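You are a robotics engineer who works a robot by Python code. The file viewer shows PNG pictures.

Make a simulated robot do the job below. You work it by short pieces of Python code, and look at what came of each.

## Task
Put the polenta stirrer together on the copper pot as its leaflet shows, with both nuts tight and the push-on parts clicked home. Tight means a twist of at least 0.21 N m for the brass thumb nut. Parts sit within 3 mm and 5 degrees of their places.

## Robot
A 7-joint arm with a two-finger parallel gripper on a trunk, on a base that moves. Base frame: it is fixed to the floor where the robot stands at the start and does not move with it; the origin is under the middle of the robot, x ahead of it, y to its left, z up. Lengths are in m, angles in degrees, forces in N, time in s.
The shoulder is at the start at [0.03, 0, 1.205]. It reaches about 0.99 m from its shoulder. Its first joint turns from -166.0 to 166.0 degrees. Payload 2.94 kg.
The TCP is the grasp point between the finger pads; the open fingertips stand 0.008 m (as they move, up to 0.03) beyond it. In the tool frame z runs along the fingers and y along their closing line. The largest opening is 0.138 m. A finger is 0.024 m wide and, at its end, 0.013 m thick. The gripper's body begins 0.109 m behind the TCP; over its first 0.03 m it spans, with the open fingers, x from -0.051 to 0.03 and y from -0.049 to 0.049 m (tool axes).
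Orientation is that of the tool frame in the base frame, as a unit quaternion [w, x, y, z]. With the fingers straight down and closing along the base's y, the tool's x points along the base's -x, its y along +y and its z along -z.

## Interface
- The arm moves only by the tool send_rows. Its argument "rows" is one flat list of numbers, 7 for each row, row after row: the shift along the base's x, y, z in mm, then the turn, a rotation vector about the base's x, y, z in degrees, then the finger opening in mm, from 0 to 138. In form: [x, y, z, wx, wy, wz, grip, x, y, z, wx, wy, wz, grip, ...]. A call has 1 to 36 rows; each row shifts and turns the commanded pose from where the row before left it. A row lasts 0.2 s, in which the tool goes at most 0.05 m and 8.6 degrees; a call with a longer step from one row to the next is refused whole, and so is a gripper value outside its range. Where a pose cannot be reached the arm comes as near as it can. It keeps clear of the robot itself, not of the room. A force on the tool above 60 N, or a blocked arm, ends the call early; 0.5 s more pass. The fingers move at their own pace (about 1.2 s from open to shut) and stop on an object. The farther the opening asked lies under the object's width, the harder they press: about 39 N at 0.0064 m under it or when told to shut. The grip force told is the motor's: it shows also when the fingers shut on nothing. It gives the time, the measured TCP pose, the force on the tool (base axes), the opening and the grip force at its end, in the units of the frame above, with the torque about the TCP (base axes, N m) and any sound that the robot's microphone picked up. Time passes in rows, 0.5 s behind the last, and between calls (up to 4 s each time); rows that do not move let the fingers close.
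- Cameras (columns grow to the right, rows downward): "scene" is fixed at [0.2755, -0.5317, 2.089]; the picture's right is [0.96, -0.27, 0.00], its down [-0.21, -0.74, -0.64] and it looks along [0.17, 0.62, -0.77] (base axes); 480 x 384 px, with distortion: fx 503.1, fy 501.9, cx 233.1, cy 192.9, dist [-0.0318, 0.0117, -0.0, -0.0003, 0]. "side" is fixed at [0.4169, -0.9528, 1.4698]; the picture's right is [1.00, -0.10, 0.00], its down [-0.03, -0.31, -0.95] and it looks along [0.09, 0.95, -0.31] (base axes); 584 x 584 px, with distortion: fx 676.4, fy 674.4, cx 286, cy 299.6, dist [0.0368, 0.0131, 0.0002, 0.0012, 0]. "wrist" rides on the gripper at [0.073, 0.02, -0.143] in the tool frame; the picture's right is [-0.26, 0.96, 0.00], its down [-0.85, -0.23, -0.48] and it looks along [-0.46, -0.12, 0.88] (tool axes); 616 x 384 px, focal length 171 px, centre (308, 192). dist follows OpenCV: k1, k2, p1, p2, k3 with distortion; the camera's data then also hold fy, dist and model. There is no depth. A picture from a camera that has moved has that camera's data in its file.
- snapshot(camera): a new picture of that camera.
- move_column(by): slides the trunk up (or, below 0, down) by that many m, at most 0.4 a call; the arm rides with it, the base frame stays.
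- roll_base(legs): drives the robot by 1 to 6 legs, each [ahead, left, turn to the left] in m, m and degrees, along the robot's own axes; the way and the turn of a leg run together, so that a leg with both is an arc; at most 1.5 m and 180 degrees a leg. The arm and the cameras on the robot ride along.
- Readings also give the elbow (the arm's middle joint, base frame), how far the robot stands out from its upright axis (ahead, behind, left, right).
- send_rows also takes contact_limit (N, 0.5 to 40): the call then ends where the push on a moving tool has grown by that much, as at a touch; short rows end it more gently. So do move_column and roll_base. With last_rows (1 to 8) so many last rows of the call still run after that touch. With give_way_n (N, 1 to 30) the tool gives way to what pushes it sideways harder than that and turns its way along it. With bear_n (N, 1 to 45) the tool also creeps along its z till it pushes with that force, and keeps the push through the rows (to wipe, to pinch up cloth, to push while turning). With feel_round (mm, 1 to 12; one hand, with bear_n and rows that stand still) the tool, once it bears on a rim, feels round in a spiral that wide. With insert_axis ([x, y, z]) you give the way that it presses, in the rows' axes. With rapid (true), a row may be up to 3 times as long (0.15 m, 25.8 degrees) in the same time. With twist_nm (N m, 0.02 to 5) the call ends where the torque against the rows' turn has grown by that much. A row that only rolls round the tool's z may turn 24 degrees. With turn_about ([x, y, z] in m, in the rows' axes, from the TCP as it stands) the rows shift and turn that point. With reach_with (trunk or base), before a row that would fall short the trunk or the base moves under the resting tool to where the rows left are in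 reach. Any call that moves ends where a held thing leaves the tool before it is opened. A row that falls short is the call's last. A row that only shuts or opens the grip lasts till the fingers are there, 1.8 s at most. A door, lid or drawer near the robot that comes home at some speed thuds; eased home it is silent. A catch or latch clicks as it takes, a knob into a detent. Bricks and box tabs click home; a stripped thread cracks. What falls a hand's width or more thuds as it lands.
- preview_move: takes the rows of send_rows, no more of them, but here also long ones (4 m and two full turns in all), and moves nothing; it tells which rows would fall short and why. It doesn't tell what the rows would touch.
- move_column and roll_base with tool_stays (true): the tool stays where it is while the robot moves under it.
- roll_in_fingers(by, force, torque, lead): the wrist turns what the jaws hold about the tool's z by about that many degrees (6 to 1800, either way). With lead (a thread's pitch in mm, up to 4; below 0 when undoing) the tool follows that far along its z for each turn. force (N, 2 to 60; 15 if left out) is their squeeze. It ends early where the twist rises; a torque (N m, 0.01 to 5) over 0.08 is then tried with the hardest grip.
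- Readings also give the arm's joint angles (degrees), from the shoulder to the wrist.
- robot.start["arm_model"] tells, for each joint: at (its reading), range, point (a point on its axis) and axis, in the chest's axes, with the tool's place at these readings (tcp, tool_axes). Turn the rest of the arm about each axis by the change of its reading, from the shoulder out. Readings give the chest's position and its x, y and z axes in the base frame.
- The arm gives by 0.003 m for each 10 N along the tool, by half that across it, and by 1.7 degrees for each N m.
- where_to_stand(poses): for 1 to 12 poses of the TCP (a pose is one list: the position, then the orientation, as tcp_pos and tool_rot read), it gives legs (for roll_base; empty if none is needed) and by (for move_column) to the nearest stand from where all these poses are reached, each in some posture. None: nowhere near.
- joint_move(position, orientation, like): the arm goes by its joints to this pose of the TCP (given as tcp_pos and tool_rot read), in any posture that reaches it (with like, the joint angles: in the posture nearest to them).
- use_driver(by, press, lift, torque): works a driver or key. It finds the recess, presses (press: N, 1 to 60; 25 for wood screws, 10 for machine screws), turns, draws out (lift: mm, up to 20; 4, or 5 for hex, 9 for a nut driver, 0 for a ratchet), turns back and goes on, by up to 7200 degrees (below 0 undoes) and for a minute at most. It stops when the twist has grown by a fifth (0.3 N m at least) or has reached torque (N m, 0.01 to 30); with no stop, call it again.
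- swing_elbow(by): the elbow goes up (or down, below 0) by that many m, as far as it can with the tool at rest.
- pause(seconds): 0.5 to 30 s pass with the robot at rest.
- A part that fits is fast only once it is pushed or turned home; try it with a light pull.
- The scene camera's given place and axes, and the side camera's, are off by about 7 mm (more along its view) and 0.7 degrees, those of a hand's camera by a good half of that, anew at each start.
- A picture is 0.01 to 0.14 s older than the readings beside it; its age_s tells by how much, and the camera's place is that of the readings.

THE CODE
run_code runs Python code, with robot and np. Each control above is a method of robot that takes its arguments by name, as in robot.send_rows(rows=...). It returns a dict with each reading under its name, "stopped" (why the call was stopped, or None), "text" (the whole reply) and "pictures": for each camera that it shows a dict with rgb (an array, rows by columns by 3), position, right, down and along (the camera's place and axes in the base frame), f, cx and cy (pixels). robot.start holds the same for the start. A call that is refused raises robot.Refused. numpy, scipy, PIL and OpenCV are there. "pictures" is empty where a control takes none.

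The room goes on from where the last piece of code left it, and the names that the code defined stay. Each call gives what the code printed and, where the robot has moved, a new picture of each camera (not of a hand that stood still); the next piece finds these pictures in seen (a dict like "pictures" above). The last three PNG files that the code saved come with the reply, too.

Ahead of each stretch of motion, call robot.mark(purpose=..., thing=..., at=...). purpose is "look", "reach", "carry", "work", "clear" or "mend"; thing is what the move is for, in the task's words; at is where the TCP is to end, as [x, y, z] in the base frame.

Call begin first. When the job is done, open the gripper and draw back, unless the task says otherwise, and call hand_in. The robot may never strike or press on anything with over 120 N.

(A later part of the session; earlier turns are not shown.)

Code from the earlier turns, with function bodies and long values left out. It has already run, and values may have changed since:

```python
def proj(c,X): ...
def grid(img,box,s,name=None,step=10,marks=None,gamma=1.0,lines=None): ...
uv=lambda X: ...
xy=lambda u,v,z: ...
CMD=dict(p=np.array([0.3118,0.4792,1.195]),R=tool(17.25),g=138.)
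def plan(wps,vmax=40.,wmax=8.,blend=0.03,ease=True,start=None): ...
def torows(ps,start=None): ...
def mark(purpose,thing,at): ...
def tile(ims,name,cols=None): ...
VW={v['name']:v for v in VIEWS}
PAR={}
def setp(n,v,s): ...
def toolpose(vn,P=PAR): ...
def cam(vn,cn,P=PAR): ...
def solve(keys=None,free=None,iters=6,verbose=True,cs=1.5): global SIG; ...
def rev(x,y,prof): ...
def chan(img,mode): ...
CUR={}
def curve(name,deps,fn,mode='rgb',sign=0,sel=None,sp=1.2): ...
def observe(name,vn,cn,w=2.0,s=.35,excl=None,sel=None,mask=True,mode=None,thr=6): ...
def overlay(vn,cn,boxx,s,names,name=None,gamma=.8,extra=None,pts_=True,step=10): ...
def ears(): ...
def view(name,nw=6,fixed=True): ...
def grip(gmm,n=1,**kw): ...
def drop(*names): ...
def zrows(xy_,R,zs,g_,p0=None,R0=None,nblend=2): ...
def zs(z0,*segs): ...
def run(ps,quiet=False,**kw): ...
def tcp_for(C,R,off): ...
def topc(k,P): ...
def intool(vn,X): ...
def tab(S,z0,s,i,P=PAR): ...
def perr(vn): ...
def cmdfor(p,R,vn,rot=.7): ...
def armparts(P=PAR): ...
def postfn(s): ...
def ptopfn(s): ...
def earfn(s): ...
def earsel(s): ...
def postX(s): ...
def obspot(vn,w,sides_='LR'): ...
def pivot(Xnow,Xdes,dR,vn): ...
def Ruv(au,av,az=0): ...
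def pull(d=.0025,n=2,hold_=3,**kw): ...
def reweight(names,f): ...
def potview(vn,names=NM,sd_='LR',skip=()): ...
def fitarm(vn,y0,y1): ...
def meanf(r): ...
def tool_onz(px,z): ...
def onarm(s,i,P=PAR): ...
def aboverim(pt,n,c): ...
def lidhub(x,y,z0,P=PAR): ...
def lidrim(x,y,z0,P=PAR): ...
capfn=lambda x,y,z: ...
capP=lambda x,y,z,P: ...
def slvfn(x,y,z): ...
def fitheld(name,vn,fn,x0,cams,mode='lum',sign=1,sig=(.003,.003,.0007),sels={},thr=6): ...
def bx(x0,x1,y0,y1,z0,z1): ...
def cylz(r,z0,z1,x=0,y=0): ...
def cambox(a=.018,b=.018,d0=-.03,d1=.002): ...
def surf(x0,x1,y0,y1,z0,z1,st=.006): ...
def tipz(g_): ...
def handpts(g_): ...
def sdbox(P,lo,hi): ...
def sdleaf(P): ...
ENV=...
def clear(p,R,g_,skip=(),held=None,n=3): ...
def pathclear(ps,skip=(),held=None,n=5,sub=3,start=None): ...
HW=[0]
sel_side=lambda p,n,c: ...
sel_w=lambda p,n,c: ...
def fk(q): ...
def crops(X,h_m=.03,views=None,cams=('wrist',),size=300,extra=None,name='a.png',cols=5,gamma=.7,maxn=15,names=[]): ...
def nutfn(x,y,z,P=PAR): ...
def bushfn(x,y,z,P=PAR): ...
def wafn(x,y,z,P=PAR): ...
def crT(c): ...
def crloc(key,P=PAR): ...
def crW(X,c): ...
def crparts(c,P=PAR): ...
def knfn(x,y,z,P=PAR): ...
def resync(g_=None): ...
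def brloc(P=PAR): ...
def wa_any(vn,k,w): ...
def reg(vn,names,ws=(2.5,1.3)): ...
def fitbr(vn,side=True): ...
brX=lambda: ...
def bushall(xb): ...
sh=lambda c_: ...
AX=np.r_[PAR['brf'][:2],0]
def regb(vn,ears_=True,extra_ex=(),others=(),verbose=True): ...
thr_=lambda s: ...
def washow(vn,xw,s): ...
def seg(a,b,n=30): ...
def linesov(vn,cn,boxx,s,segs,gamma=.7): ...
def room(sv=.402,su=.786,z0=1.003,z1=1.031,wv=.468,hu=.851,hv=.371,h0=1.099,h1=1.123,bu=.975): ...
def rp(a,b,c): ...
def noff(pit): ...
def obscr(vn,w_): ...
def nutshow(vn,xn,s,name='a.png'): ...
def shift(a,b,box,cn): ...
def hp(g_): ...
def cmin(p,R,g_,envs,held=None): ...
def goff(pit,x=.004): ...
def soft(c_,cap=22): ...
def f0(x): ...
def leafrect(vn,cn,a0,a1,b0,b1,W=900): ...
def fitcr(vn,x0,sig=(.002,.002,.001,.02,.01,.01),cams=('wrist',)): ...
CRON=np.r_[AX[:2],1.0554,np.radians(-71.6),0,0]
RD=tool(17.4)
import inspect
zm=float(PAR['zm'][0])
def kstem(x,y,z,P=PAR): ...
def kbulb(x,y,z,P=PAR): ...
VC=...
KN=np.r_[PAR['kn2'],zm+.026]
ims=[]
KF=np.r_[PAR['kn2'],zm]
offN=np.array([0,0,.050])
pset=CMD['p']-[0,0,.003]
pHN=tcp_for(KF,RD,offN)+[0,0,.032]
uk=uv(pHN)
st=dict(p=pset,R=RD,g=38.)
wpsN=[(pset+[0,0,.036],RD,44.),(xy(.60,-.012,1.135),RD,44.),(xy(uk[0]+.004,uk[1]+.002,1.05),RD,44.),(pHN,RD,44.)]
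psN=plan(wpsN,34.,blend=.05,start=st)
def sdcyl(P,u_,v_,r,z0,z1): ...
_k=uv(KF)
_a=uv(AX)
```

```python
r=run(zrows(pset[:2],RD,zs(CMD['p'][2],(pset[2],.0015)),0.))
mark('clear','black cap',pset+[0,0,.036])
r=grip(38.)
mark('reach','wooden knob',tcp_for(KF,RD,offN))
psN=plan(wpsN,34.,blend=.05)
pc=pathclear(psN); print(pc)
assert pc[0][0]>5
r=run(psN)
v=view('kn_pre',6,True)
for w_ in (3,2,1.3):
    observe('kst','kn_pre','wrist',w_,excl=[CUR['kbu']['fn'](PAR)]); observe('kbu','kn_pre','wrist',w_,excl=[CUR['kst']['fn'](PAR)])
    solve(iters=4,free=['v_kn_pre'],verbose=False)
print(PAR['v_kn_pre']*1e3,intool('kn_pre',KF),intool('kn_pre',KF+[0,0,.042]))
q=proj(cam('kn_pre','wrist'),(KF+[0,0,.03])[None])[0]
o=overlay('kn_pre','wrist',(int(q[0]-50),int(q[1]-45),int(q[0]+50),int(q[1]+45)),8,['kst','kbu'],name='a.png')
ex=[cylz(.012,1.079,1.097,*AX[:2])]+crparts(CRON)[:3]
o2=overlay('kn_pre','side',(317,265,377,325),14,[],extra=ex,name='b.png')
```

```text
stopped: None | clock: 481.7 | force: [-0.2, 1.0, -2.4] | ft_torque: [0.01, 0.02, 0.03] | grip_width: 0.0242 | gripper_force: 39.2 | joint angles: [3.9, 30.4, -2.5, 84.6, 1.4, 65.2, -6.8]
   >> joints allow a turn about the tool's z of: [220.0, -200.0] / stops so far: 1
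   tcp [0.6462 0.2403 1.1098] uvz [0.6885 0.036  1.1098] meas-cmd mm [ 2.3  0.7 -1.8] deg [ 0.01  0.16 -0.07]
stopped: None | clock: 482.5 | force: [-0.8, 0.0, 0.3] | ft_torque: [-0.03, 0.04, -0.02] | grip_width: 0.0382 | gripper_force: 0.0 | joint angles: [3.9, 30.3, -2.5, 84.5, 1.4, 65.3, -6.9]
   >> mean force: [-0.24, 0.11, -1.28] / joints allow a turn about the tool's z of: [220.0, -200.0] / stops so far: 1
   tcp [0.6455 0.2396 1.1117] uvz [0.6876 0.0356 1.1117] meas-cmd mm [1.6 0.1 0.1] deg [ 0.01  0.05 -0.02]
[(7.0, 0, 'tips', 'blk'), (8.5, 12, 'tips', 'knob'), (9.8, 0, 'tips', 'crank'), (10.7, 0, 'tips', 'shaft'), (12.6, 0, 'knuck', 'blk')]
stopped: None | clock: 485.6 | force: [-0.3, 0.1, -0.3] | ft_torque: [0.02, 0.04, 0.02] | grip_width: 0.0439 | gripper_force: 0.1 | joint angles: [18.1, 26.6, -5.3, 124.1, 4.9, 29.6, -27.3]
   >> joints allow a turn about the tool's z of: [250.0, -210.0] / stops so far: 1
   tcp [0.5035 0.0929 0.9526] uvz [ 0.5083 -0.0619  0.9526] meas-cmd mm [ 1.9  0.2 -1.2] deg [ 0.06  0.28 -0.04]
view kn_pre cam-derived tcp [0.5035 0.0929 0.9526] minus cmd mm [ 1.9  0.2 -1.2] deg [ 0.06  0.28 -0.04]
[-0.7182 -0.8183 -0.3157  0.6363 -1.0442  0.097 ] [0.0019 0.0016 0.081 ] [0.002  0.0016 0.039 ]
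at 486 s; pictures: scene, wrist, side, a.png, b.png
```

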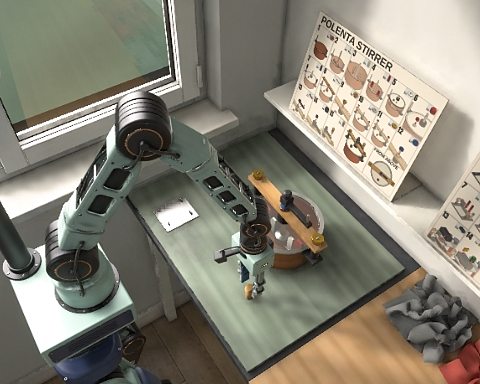

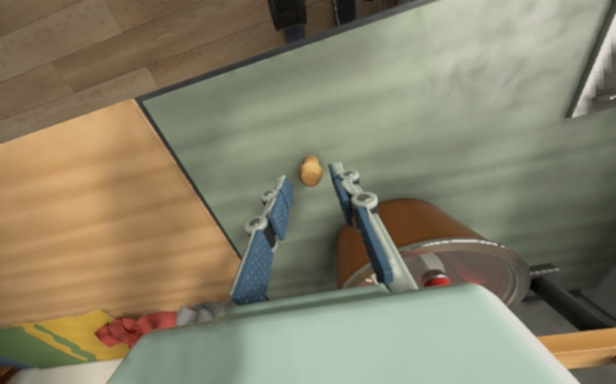

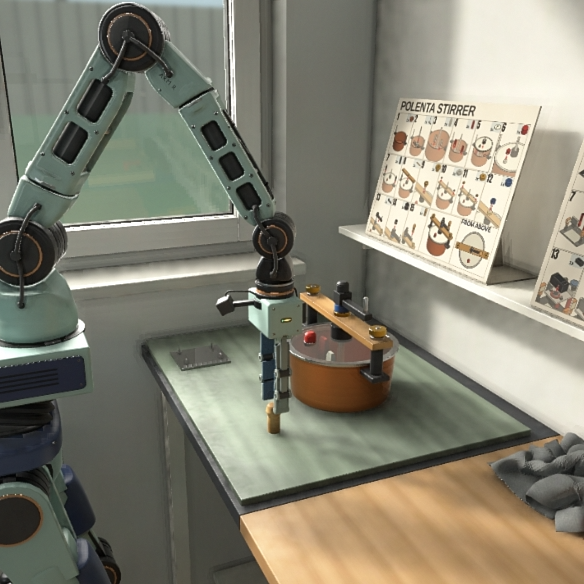

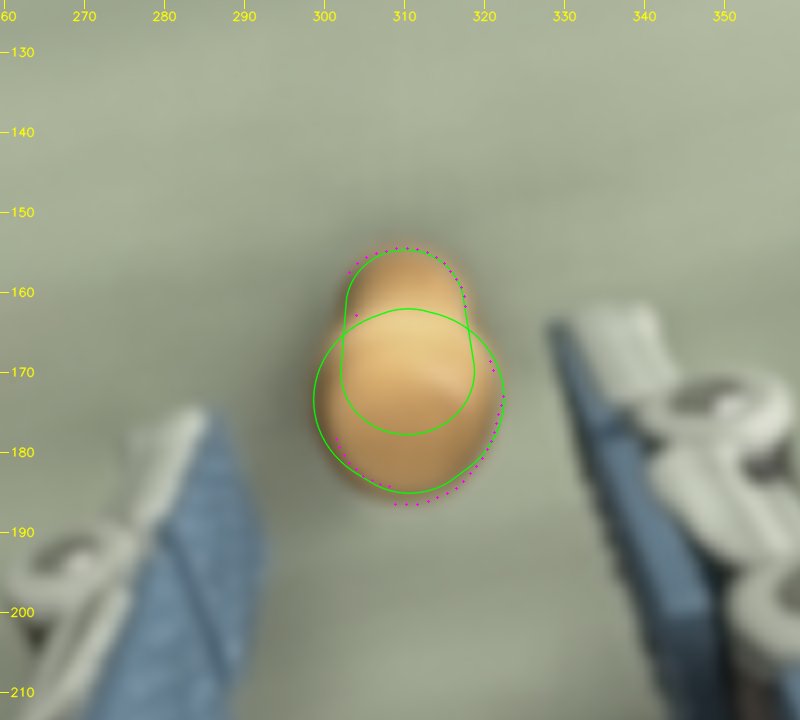

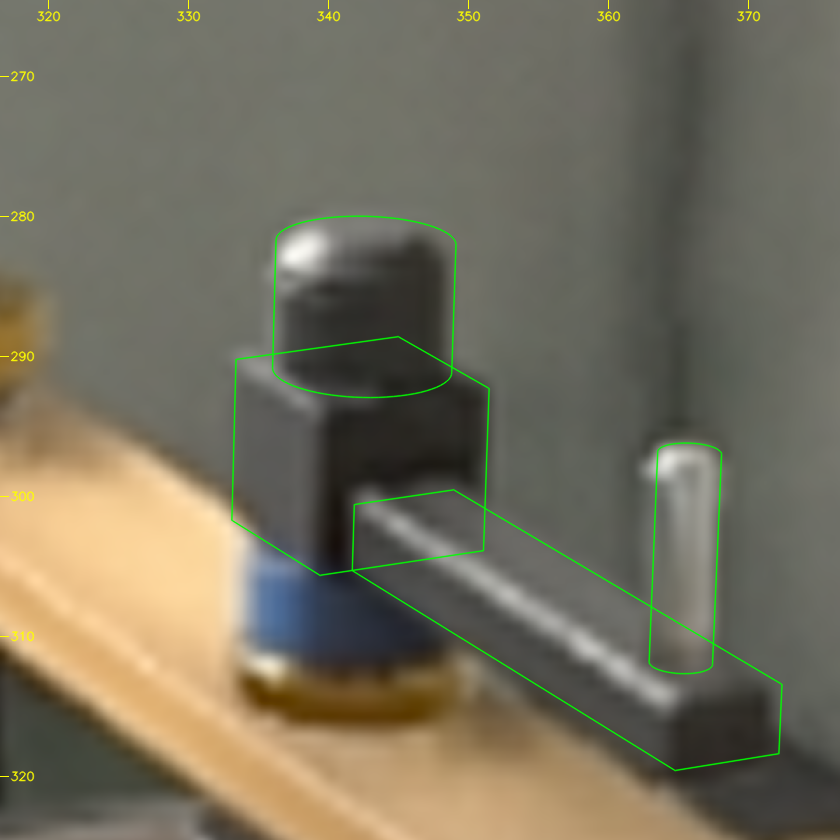

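```python
_chan0=chan if not hasattr(chan,'wrapped') else chan.wrapped
def chan(img,mode):
    if mode=='org':
        a=img.astype(float); return (400*(a[...,0]-a[...,1]*.6-a[...,2]*.4)/(a.sum(2)/3+30)*.5)[...,None]
    return _chan0(img,mode)
chan.wrapped=_chan0
img=VW['kn_pre']['wrist']['mean']
a=chan(img,'org')[...,0]; b=(260,125,360,215)
im=np.clip((a-a[130:150,280:340].mean())*2+60,0,255); 
o=grid(np.dstack([im]*3),b,8,None,10,gamma=1)
def fitkn_view(vn,free):
    for w_ in (2.5,1.5):
        observe('kst',vn,'wrist',w_,excl=[CUR['kbu']['fn'](PAR)],mode='org',thr=3); observe('kbu',vn,'wrist',w_,excl=[CUR['kst']['fn'](PAR)],mode='org',thr=3)
        solve(iters=4,free=free,verbose=False)
fitkn_view('kn_pre',['v_kn_pre'])
print(PAR['v_kn_pre']*1e3,intool('kn_pre',KF),intool('kn_pre',KF+[0,0,.042]))
o2=overlay('kn_pre','wrist',b,8,['kst','kbu'])
tile([o,o2],'a.png')
```

```text
[-0.8369 -1.0026 -0.2505  0.5324 -0.8345 -0.2125] [0.0019 0.0014 0.0807] [0.002  0.0014 0.0387]
at 486 s; pictures: a.png
```

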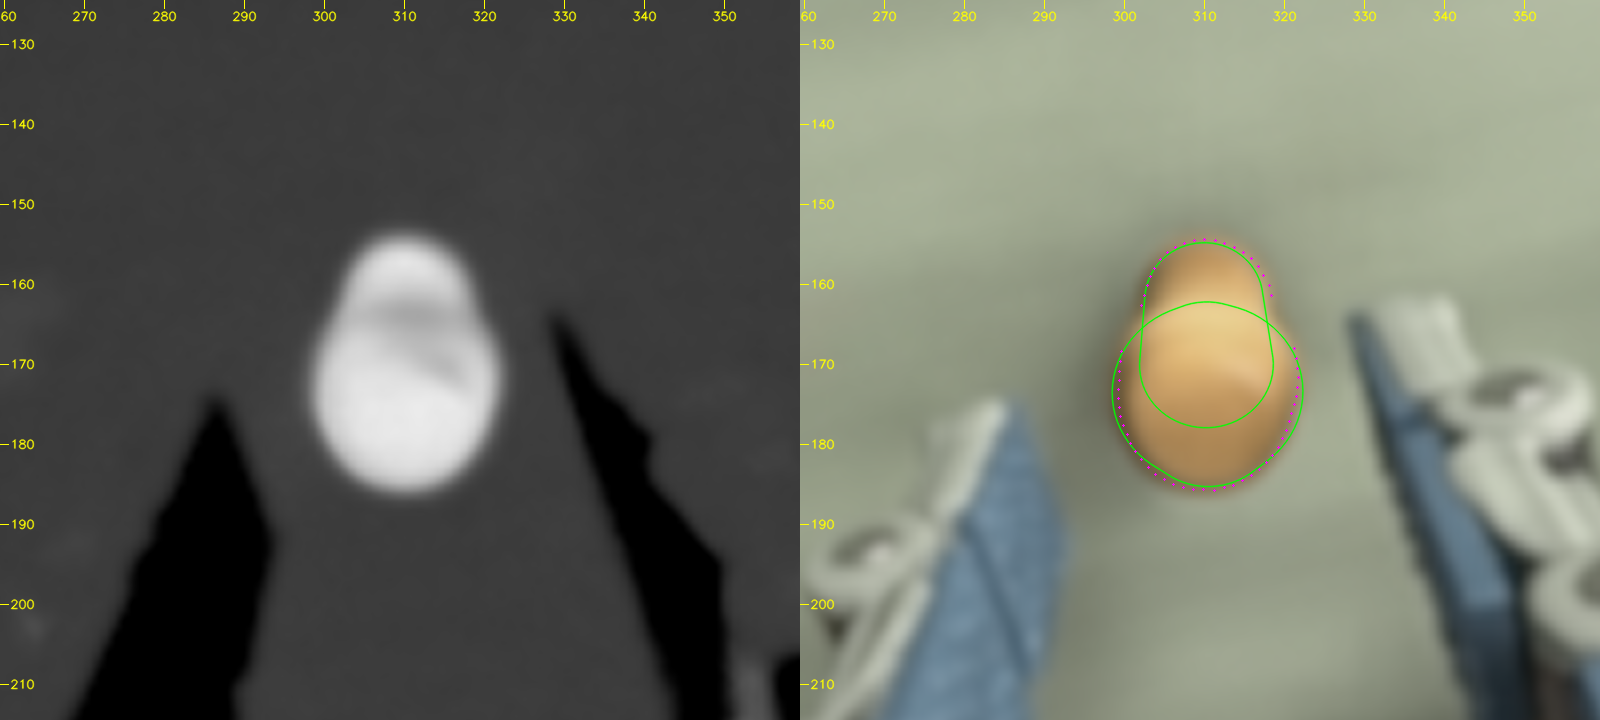

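```python
def kprof(P=PAR):
    r0,r1,r2,h0,h1,h2=P['kd2']
    return [(r1-(r1-r0)*t*t,h1-(h1-h0)*t) for t in (1,.66,.33)]+[(r1-(r1-r2)*t*t,h1+(h2-h1)*t) for t in (0,.33,.66,1)]
def kbulb(x,y,z,P=PAR): return rev(x,y,[(r,z+h) for r,h in kprof(P)])
VC2=VC+[('kn_pre','wrist')]
for w_ in (2,1.3):
    for vn,cn in VC2:
        observe('kst',vn,cn,w_,excl=[CUR['kbu']['fn'](PAR)],mode='org',thr=3); observe('kbu',vn,cn,w_,excl=[CUR['kst']['fn'](PAR)],mode='org',thr=3)
    solve(iters=5,free=['kn2','kd2','v_kn_pre'],verbose=False)
KF=np.r_[PAR['kn2'],zm]
print(uv(KF),PAR['kd2'],PAR['v_kn_pre']*1e3,intool('kn_pre',KF),intool('kn_pre',KF+[0,0,.042]))
ims=[]
for vn,cn,h in (('bk_at','wrist',45),('kn_pre','wrist',25),('bk_p','side',25),('bk_p','wrist',25)):
    q=proj(cam(vn,cn),(KF+[0,0,.026])[None])[0]
    b=(int(q[0]-h),int(q[1]-h),int(q[0]-h)+2*h,int(q[1]-h)+2*h)
    ims.append(overlay(vn,cn,b,int(round(450/(2*h))),['kst','kbu']))
tile(ims,'a.png',2)
```

```text
[ 0.5064 -0.0608  0.8718] [0.0103 0.0133 0.0105 0.0317 0.0395 0.0524] [-0.7059 -0.3151 -0.0753  0.3512 -0.2327  0.8669] [0.0018 0.0014 0.0817] [0.002  0.0015 0.0397]
at 486 s; pictures: a.png
```

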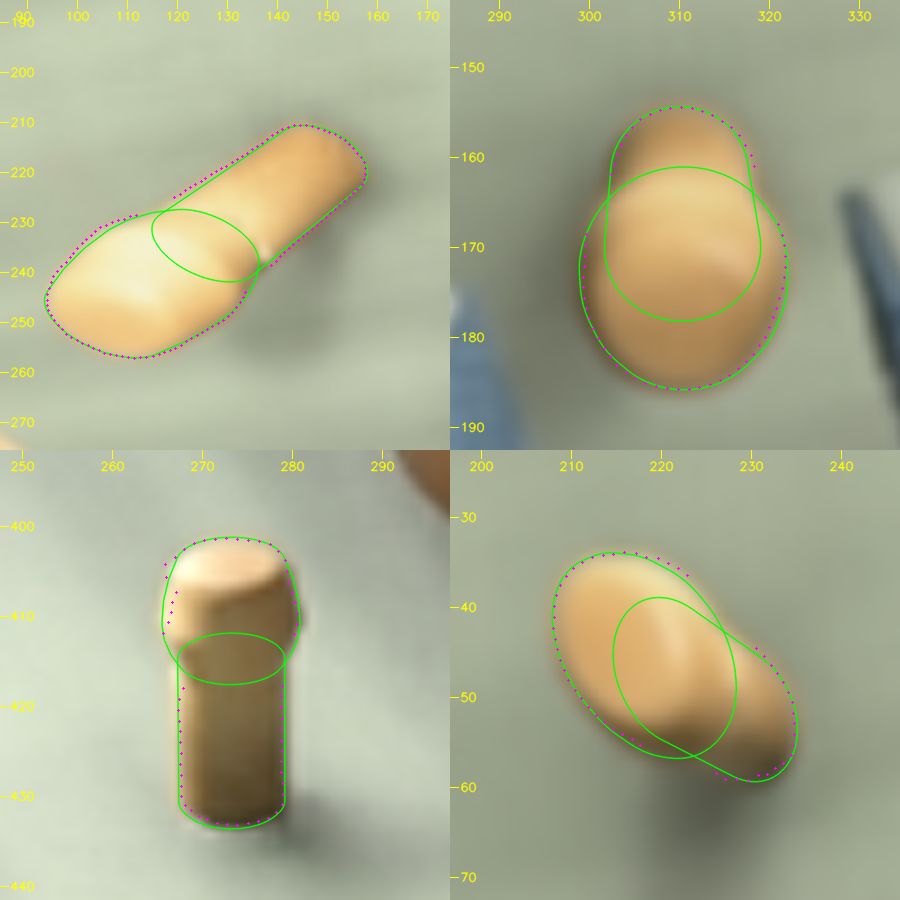

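```python
offN=np.array([0,0,.048])
pt,Rt=toolpose('kn_pre')
d=Rt@(intool('kn_pre',KF)-offN); print(d)
ps=plan([(CMD['p']+[d[0],d[1],d[2]*.4],RD,42.),(CMD['p']+d,RD,38.)],10.)
pc=pathclear(ps); print(pc); assert pc[0][0]>2
mark('reach','wooden knob',CMD['p']+d)
r=run(ps)
v=view('kn_at',6,True)
fitkn_view('kn_at',['v_kn_at'])
print(PAR['v_kn_at']*1e3,intool('kn_at',KF),intool('kn_at',KF+[0,0,.042]))
q=proj(cam('kn_at','wrist'),(KF+[0,0,.03])[None])[0]
o=overlay('kn_at','wrist',(int(q[0]-50),int(q[1]-45),int(q[0]+50),int(q[1]+45)),8,['kst','kbu'],name='a.png')
```

```text
[-0.0023  0.0008 -0.0337]
[(4.1, 5, 'knuck', 'knob'), (4.1, 5, 'tips', 'knob'), (18.3, 5, 'tips', 'mat'), (40.3, 5, 'knuck', 'mat'), (63.6, 0, 'knuck', 'pot')]
stopped: None | clock: 487.4 | force: [0.9, 0.3, -0.3] | ft_torque: [0.0, -0.03, 0.01] | grip_width: 0.0382 | gripper_force: 0.1 | joint angles: [18.6, 31.2, -4.5, 124.7, 5.5, 24.4, -27.8]
   >> joints allow a turn about the tool's z of: [250.0, -210.0] / stops so far: 1
   tcp [0.5022 0.0941 0.9183] uvz [ 0.5074 -0.0604  0.9183] meas-cmd mm [ 2.8  0.5 -1.9] deg [-0.04  0.17  0.03]
view kn_at cam-derived tcp [0.5022 0.0941 0.9183] minus cmd mm [ 2.8  0.5 -1.9] deg [-0.04  0.17  0.03]
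[-0.6471  0.5052  0.0454 -0.5744  0.1714  0.9004] [ 0.0002 -0.0006  0.0473] [ 0.0004 -0.0007  0.0053]
at 487 s; pictures: scene, wrist, side, a.png
```

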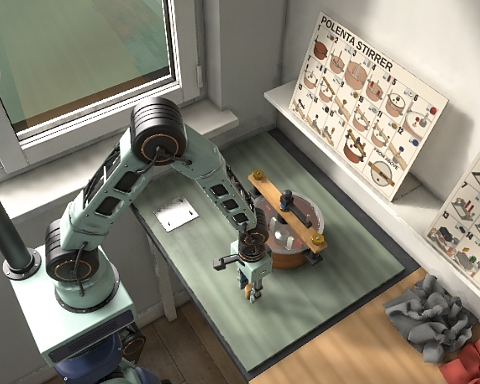

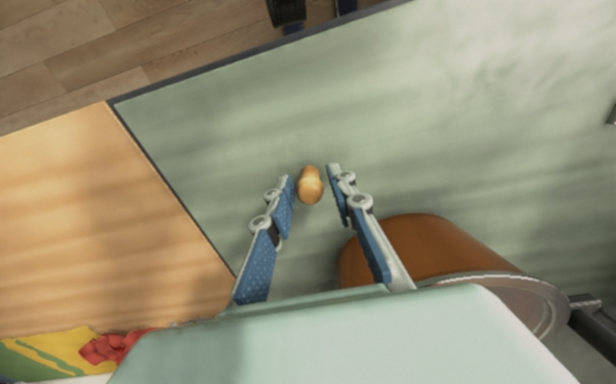

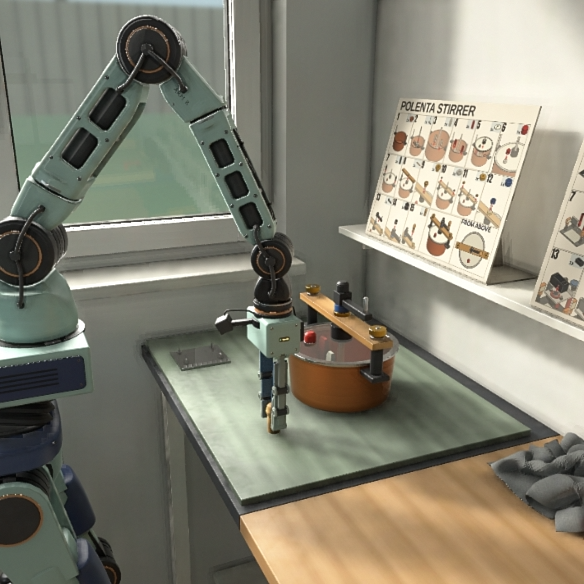

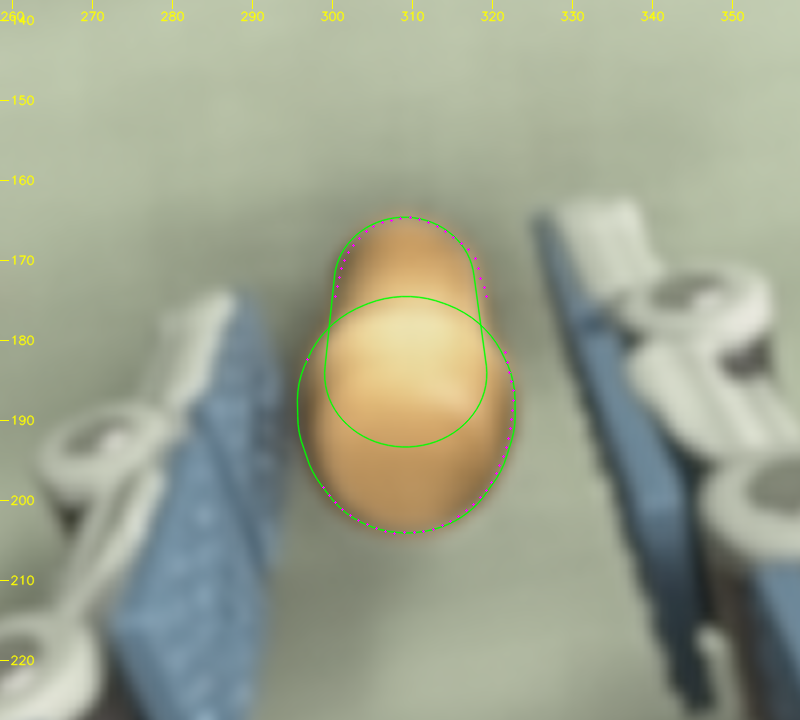

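```python
r=grip(0.)
v=view('kn_g',6,True)
ims=[]
for vn in ('kn_at','kn_g'):
    a=chan(VW[vn]['wrist']['mean'],'org')[...,0]; im=np.clip((a-10)*2+60,0,255)
    ims.append(grid(np.dstack([im]*3),(280,155,340,215),10,None,10,gamma=1))
for vn in ('kn_at','kn_g'): ims.append(overlay(vn,'wrist',(280,155,340,215),10,['kst','kbu']))
tile(ims,'a.png',2)
ims=[overlay(vn,'side',(253,392,297,440),12,['kst','kbu']) for vn in ('kn_at','kn_g')]
tile(ims,'b.png')
```

```text
stopped: None | clock: 488.2 | force: [-1.0, -0.6, -0.1] | ft_torque: [-0.03, 0.0, 0.0] | grip_width: 0.0263 | gripper_force: 38.8 | joint angles: [18.6, 31.2, -4.5, 124.7, 5.5, 24.4, -27.8]
   >> mean force: [0.23, 0.24, 0.11] / joints allow a turn about the tool's z of: [250.0, -210.0] / stops so far: 1
   tcp [0.5022 0.094  0.9183] uvz [ 0.5074 -0.0605  0.9183] meas-cmd mm [ 2.9  0.4 -1.9] deg [-0.04  0.15  0.03]
view kn_g cam-derived tcp [0.5022 0.094  0.9183] minus cmd mm [ 2.9  0.4 -1.9] deg [-0.04  0.15  0.03]
at 488 s; pictures: scene, wrist, side, a.png, b.png
```

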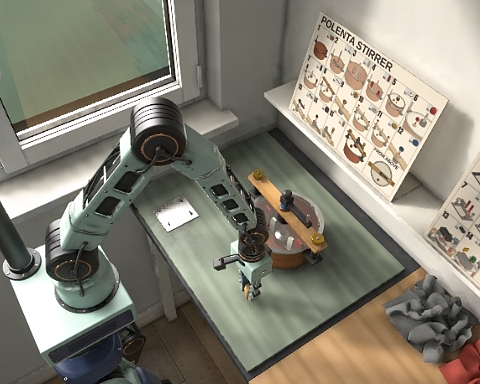

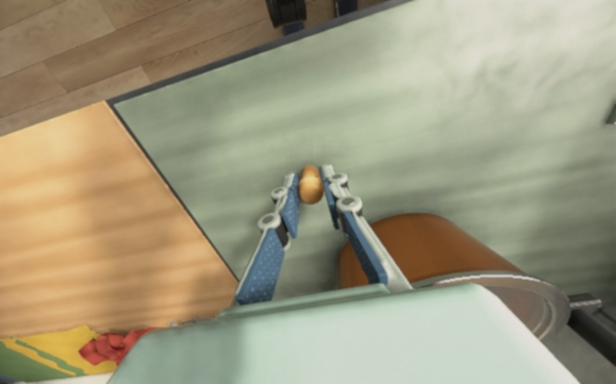

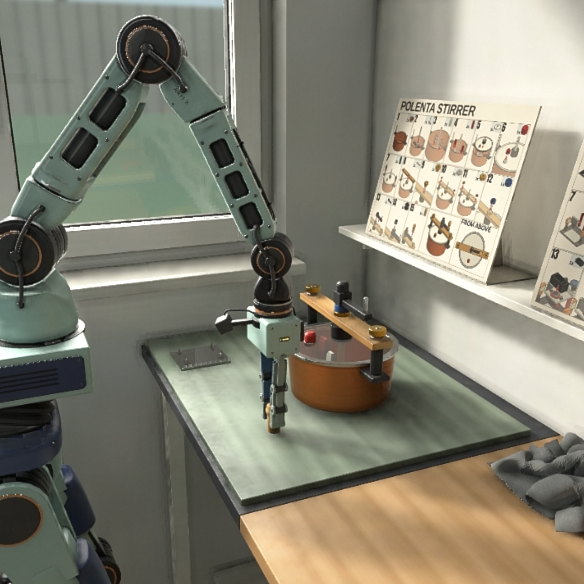

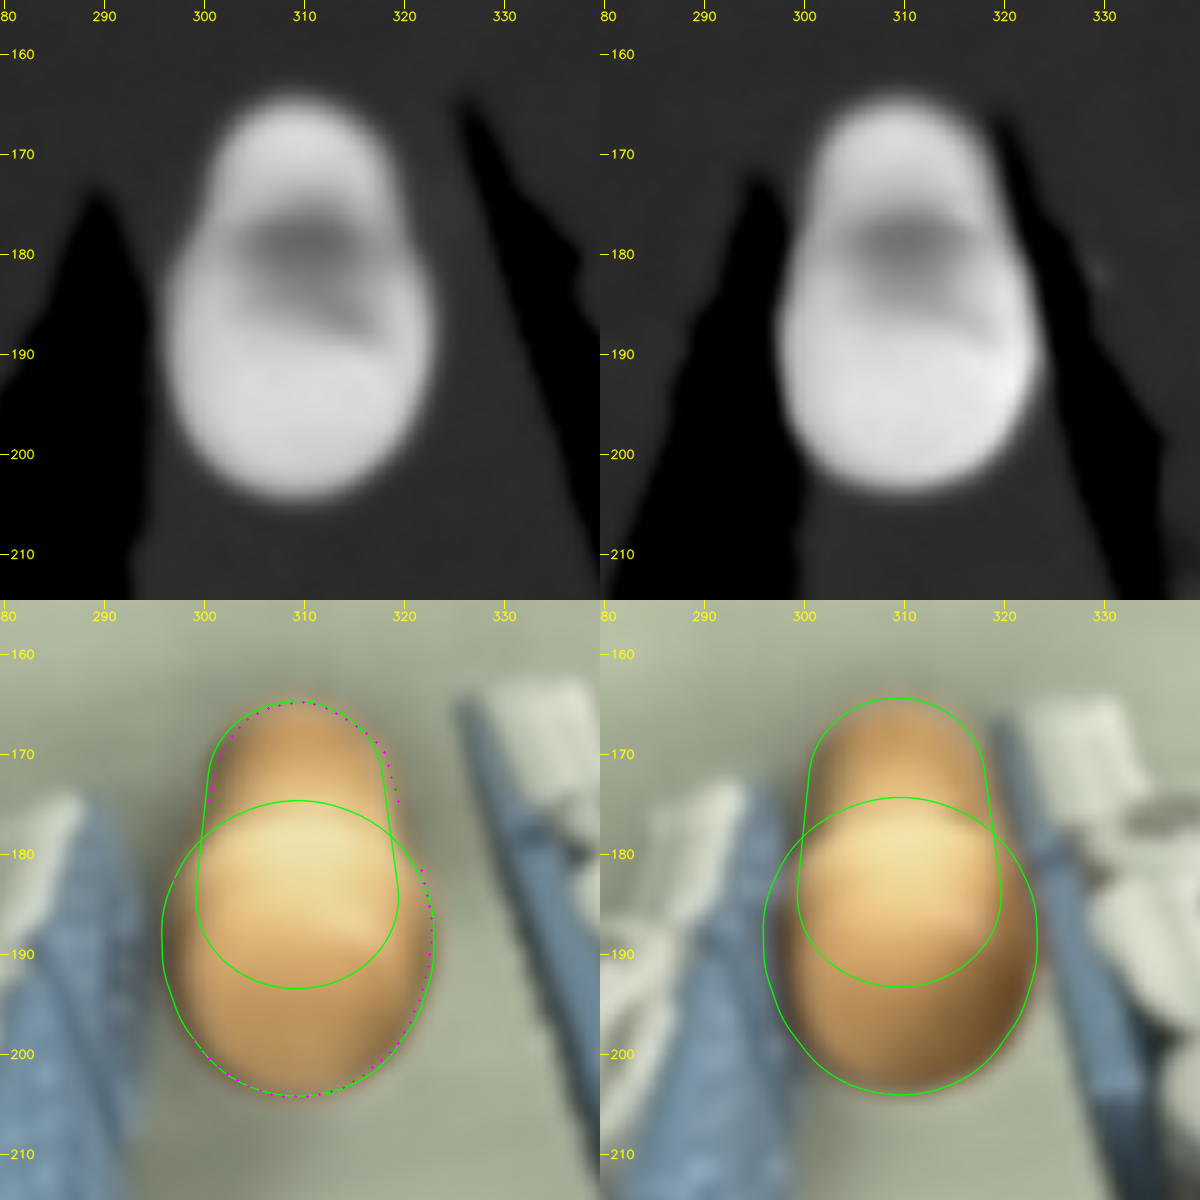

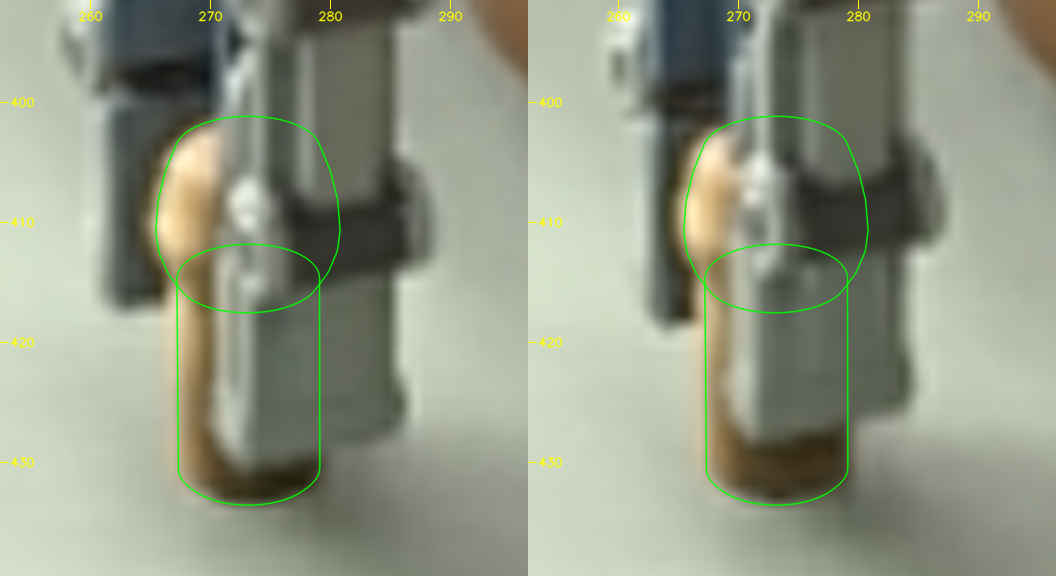

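```python
print(PAR['crd'])
a_,H_,L_,w_c,z1_,z2_,Lp_,rp_,z3_=PAR['crd']
PIN0=crW([Lp_,0,z3_],CRON)[0]; print('model pin top',uv(PIN0))
c1=fitcr('bk_h',CRON,sig=(.001,.001,.001,.02,.005,.005)); print(uv(crW([Lp_,0,z3_],c1)[0]))
c2=fitcr('bk_h2',CRON,sig=(.001,.001,.001,.02,.005,.005)); print(uv(crW([Lp_,0,z3_],c2)[0]))
drop('chh','cha','chp')
for vn in ('bk_h2','bk_s2','kn_pre','kn_at','kn_g'):
    print(vn,'pin',shift('bk_h',vn,(358,293,376,322),'side'),'nut',shift('bk_h',vn,(366,322,390,342),'side'))
ims=[]
for vn in ('bk_h','bk_h2','bk_s2'):
    q=proj(cam(vn,'wrist'),PIN0[None])[0]
    ims.append(overlay(vn,'wrist',(int(q[0]-12),int(q[1]-24),int(q[0]+24),int(q[1]+12)),14,[],extra=crparts(CRON)[1:3]))
for vn in ('bk_h','bk_s2','kn_g'):
    ims.append(overlay(vn,'side',(347,289,383,325),14,[],extra=crparts(CRON)[1:3]))
tile(ims,'a.png',3)
```

```text
[ 0.0125  0.023   0.0968  0.0076 -0.      0.0093  0.0847  0.004   0.0376]
model pin top [ 0.6888 -0.049   1.093 ]
crank [0.6871 0.035  1.0549] [-71.3289   0.0447  -0.0081] in tool [0.0013 0.     0.0739] [0.3 0.2 0.6 2.5 4.8 5. ]
[ 0.6889 -0.0497  1.0924]
crank [0.6873 0.0348 1.0546] [-71.5354   0.0314   0.0047] in tool [ 0.0007 -0.0013  0.0701] [0.2 0.2 0.6 2.9 4.6 5. ]
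[ 0.6889 -0.0499  1.0921]
bk_h2 pin [-0.001   0.0048] nut [-0.019   0.0039]
bk_s2 pin [0.0264 0.1049] nut [-0.0289  0.0094]
kn_pre pin [-0.1171 -0.21  ] nut [-0.0272 -0.0052]
kn_at pin [-0.1351 -0.2083] nut [ 0.0142 -0.0063]
kn_g pin [-0.1511 -0.2048] nut [-0.0075 -0.0056]
at 488 s; pictures: a.png
```

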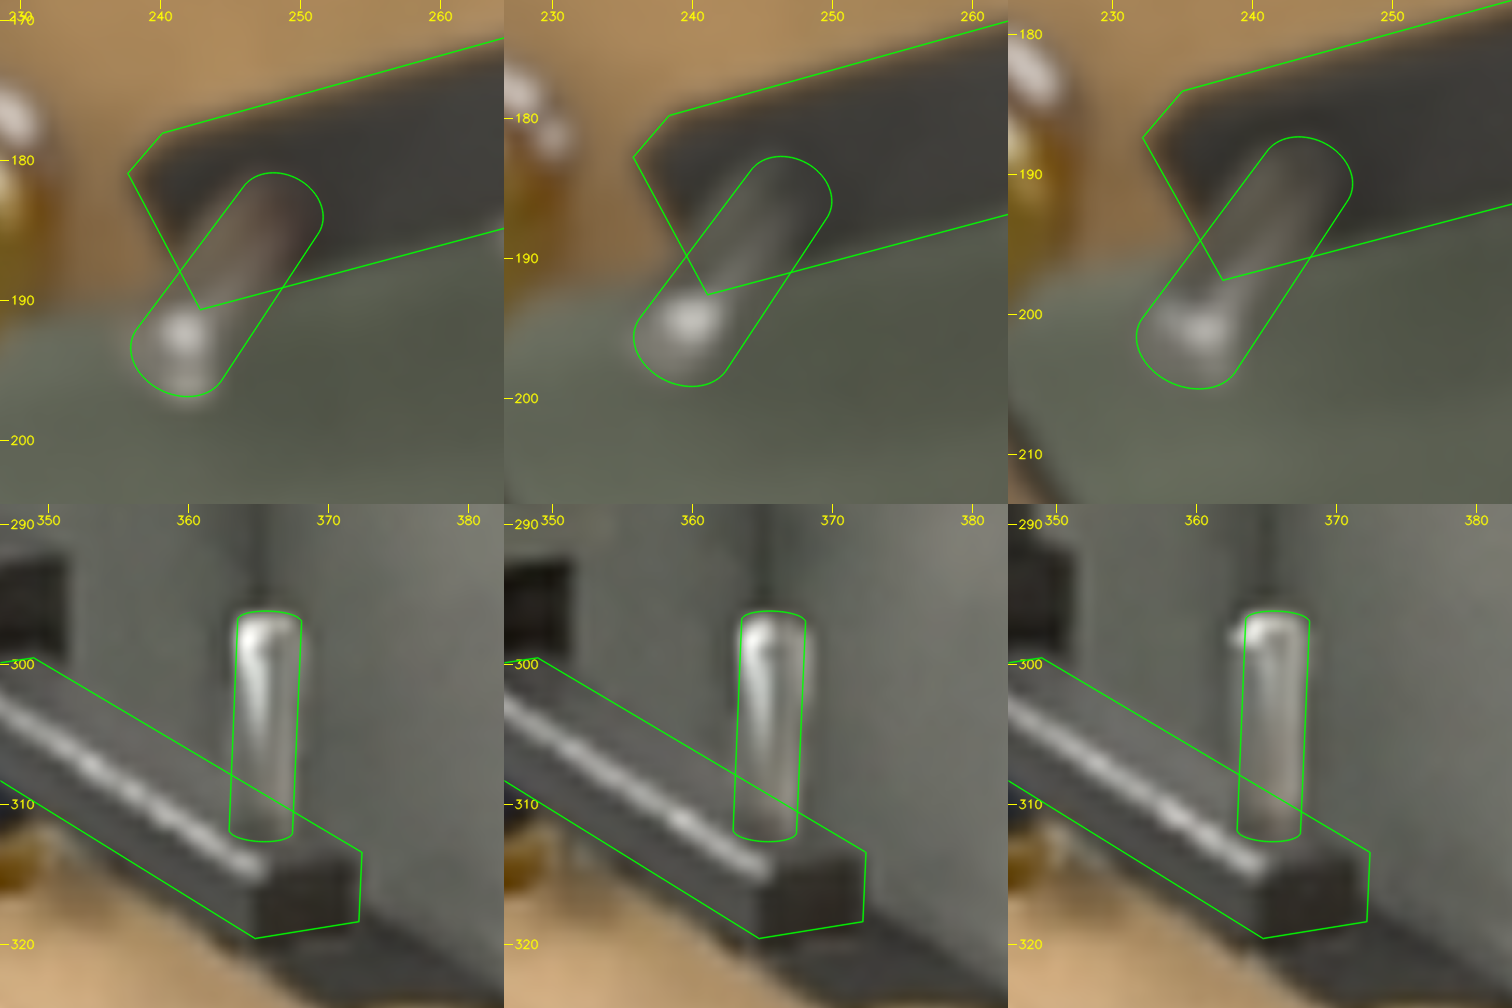

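```python
ENV.pop('knob',None); HW[0]=26.3
PIN=xy(.6886,-.0492,1.093)
offN=np.array([0.0003,-0.0003,0.0473])
heldN=np.vstack([cylz(.0105,offN[2]-.03,offN[2],offN[0],offN[1]),cylz(.0135,offN[2]-.052,offN[2]-.03,offN[0],offN[1])])
pH=tcp_for([PIN[0],PIN[1],1.1025],RD,offN)
u0=uv(CMD['p'])
wps=[(xy(u0[0]+.004,u0[1],1.02),RD,0.),(xy(0.555,-0.057,1.14),RD,0.),(xy(0.635,-0.052,1.176),RD,0.),(pH+[0,0,.026],RD,0.),(pH,RD,0.)]
ps=plan(wps,32.,blend=.05)
print(len(ps),pathclear(ps,held=heldN,n=8))
print(robot.preview_move(rows=torows(ps))['text'][:400])
for p in ps: print(uv(p[0]))
```

```text
14 [(5.3, 0, 'held', 'mat'), (10.2, 13, 'held', 'crank'), (22.6, 0, 'tips', 'mat'), (27.8, 13, 'tips', 'crank'), (44.6, 0, 'knuck', 'mat'), (49.2, 13, 'knuck', 'crank'), (51.5, 13, 'tips', 'blk'), (53.7, 13, 'held', 'nutR')]
every row is in reach
[ 0.505  -0.0601  0.9331]
[ 0.506  -0.0601  0.9589]
[ 0.5078 -0.06    0.9911]
[ 0.5128 -0.0598  1.0226]
[ 0.5216 -0.0592  1.0533]
[ 0.5331 -0.0584  1.0835]
[ 0.5452 -0.0577  1.1132]
[ 0.563  -0.0565  1.1375]
[ 0.5881 -0.0549  1.1548]
[ 0.6175 -0.0531  1.168 ]
[ 0.6481 -0.0512  1.1754]
[ 0.6801 -0.0494  1.1756]
[ 0.6889 -0.0489  1.1613]
[ 0.6889 -0.0489  1.1498]
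at 488 s; pictures: scene, wrist, side
```

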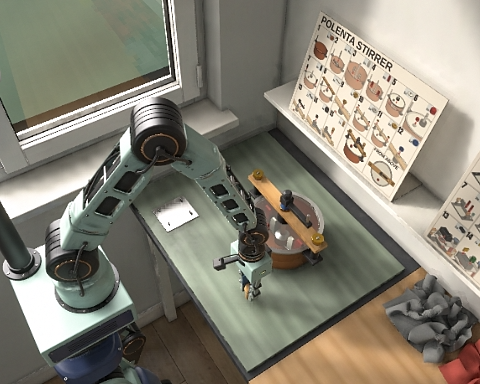

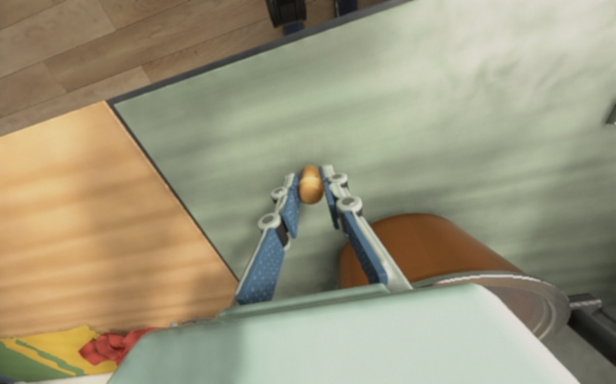

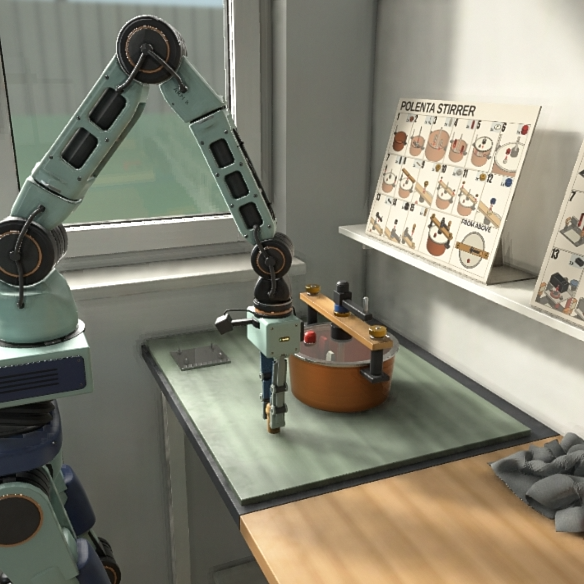

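```python
mark('carry','wooden knob',tcp_for([PIN[0],PIN[1],1.0647],RD,offN))
r=run(ps)
v=view('kn_h',6,True)
capX=cylz(.012,1.078,1.097,*AX[:2])
def knheld(vn,off=None):
    pt,Rt=toolpose(vn); f=pt+Rt@(offN if off is None else off)
    return f,[kstem(f[0],f[1],f[2]),kbulb(f[0],f[1],f[2])]
f,K=knheld('kn_h')
pt,Rt=regb('kn_h',extra_ex=crparts(CRON)+[capX]+K)
f,K=knheld('kn_h'); print('foot',uv(f),'PIN',uv(PIN))
ex=K+crparts(CRON)[:3]
q=proj(cam('kn_h','wrist'),f[None])[0]
o1=overlay('kn_h','wrist',(int(q[0]-35),int(q[1]-40),int(q[0]+75),int(q[1]+40)),9,[],extra=ex,name='a.png')
q=proj(cam('kn_h','side'),f[None])[0]
o2=overlay('kn_h','side',(int(q[0]-35),int(q[1]-40),int(q[0]+30),int(q[1]+35)),12,[],extra=ex,name='b.png')
```

```text
stopped: None | clock: 491.4 | force: [0.4, 0.0, -0.3] | ft_torque: [0.03, -0.02, -0.04] | grip_width: 0.0263 | gripper_force: 39.1 | joint angles: [11.4, 31.6, -4.4, 76.0, 2.4, 72.6, -16.1]
   >> joints allow a turn about the tool's z of: [220.0, -170.0] / stops so far: 1
   tcp [0.6743 0.1602 1.1498] uvz [ 0.6914 -0.0488  1.1498] meas-cmd mm [ 2.4  0.8 -0. ] deg [-0.08  0.23 -0.04]
view kn_h cam-derived tcp [0.6743 0.1602 1.1498] minus cmd mm [ 2.4  0.8 -0. ] deg [-0.08  0.23 -0.04]
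regb kn_h [ 0.  -0.6 -0.3  0.1 -0.  -0.1] tcp [ 0.6915 -0.0489  1.1498] -cmd [ 2.5  0.8 -0. ] rot [-0.08  0.19 -0.06]
foot [ 0.691  -0.0492  1.1025] PIN [ 0.6886 -0.0492  1.093 ]
at 491 s; pictures: scene, wrist, side, a.png, b.png
```

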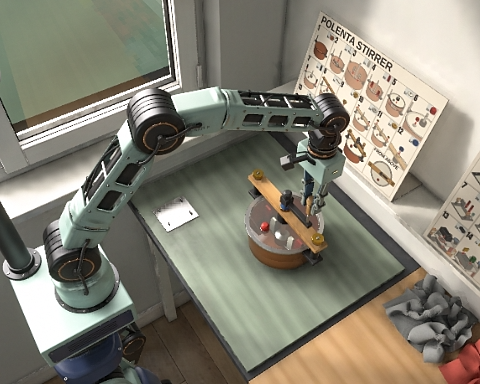

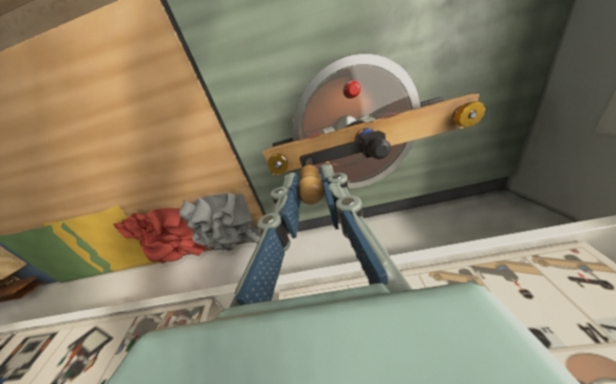

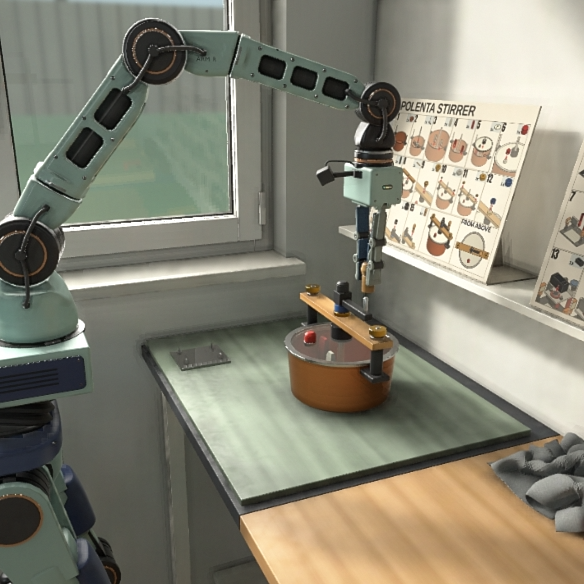

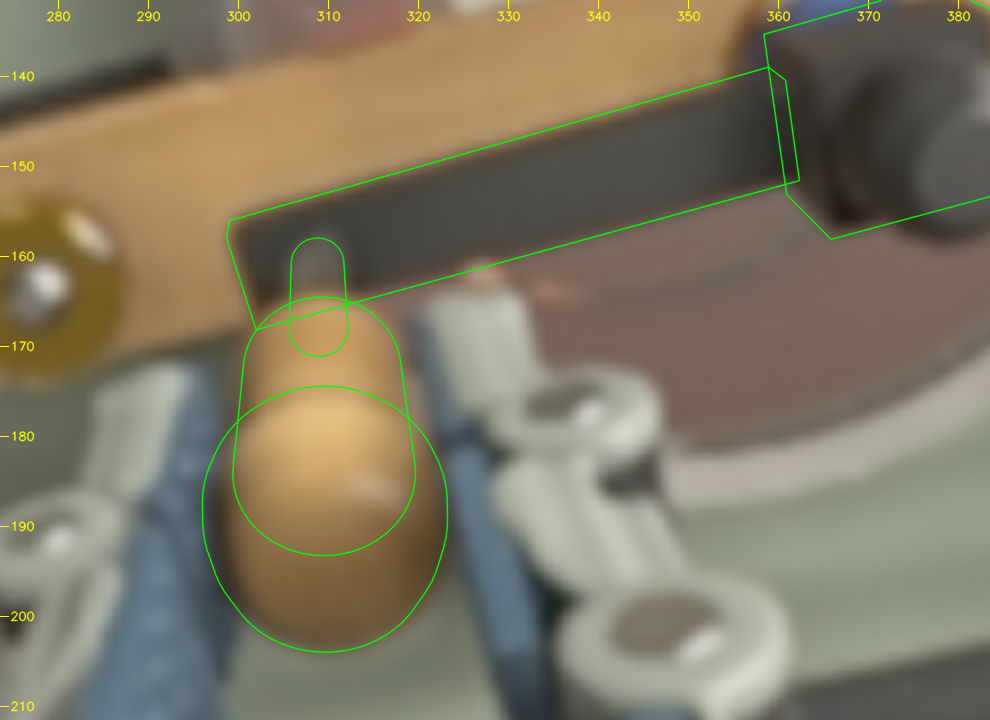

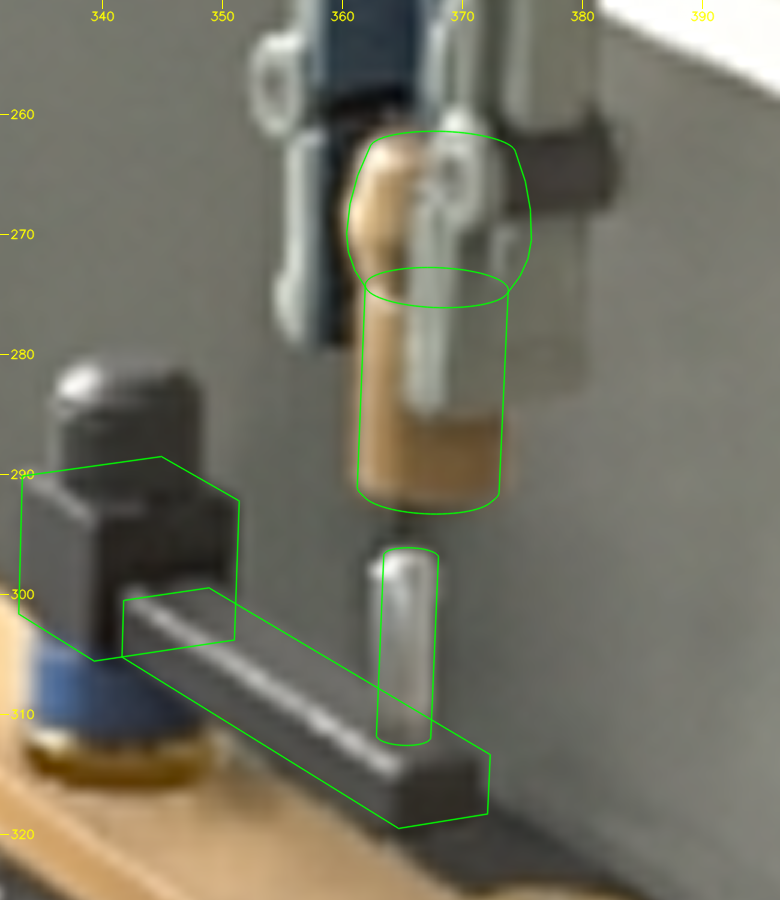

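```python
e=np.r_[PIN[:2]-f[:2],0]; print(e)
tgt=CMD['p']+e
r=run(zrows(tgt[:2],RD,zs(CMD['p'][2],(CMD['p'][2]-.006,.002)),0.))
v=view('kn_h2',6,True)
f,K=knheld('kn_h2')
pt,Rt=regb('kn_h2',extra_ex=crparts(CRON)+[capX]+K)
f,K=knheld('kn_h2'); print('foot',uv(f),'PIN',uv(PIN))
ex=K+crparts(CRON)[:3]
q=proj(cam('kn_h2','wrist'),f[None])[0]
o1=overlay('kn_h2','wrist',(int(q[0]-25),int(q[1]-30),int(q[0]+30),int(q[1]+40)),12,[],extra=ex,name='a.png')
o2=overlay('kn_h2','side',(350,275,385,322),18,[],extra=ex)
o3=overlay('kn_h2','side',(350,275,385,322),18,[])
tile([o2,o3],'b.png')
```

```text
[-0.0023 -0.0007  0.    ]
stopped: None | clock: 492.3 | force: [-0.3, 0.8, -0.1] | ft_torque: [0.02, 0.0, 0.02] | grip_width: 0.0263 | gripper_force: 38.9 | joint angles: [11.4, 31.5, -4.4, 77.2, 2.4, 71.5, -16.2]
   >> joints allow a turn about the tool's z of: [220.0, -170.0] / stops so far: 1
   tcp [0.6718 0.1593 1.1434] uvz [ 0.6887 -0.0489  1.1434] meas-cmd mm [ 2.1  0.7 -0.4] deg [ 0.03  0.22 -0.03]
view kn_h2 cam-derived tcp [0.6718 0.1593 1.1434] minus cmd mm [ 2.1  0.7 -0.4] deg [ 0.03  0.22 -0.03]
regb kn_h2 [-0.  -0.8 -0.2  0.3 -0.1  0.2] tcp [ 0.689  -0.0491  1.1437] -cmd [ 2.5  0.5 -0.1] rot [ 0.03  0.18 -0.04]
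foot [ 0.6886 -0.0493  1.0964] PIN [ 0.6886 -0.0492  1.093 ]
at 492 s; pictures: scene, wrist, side, a.png, b.png
```

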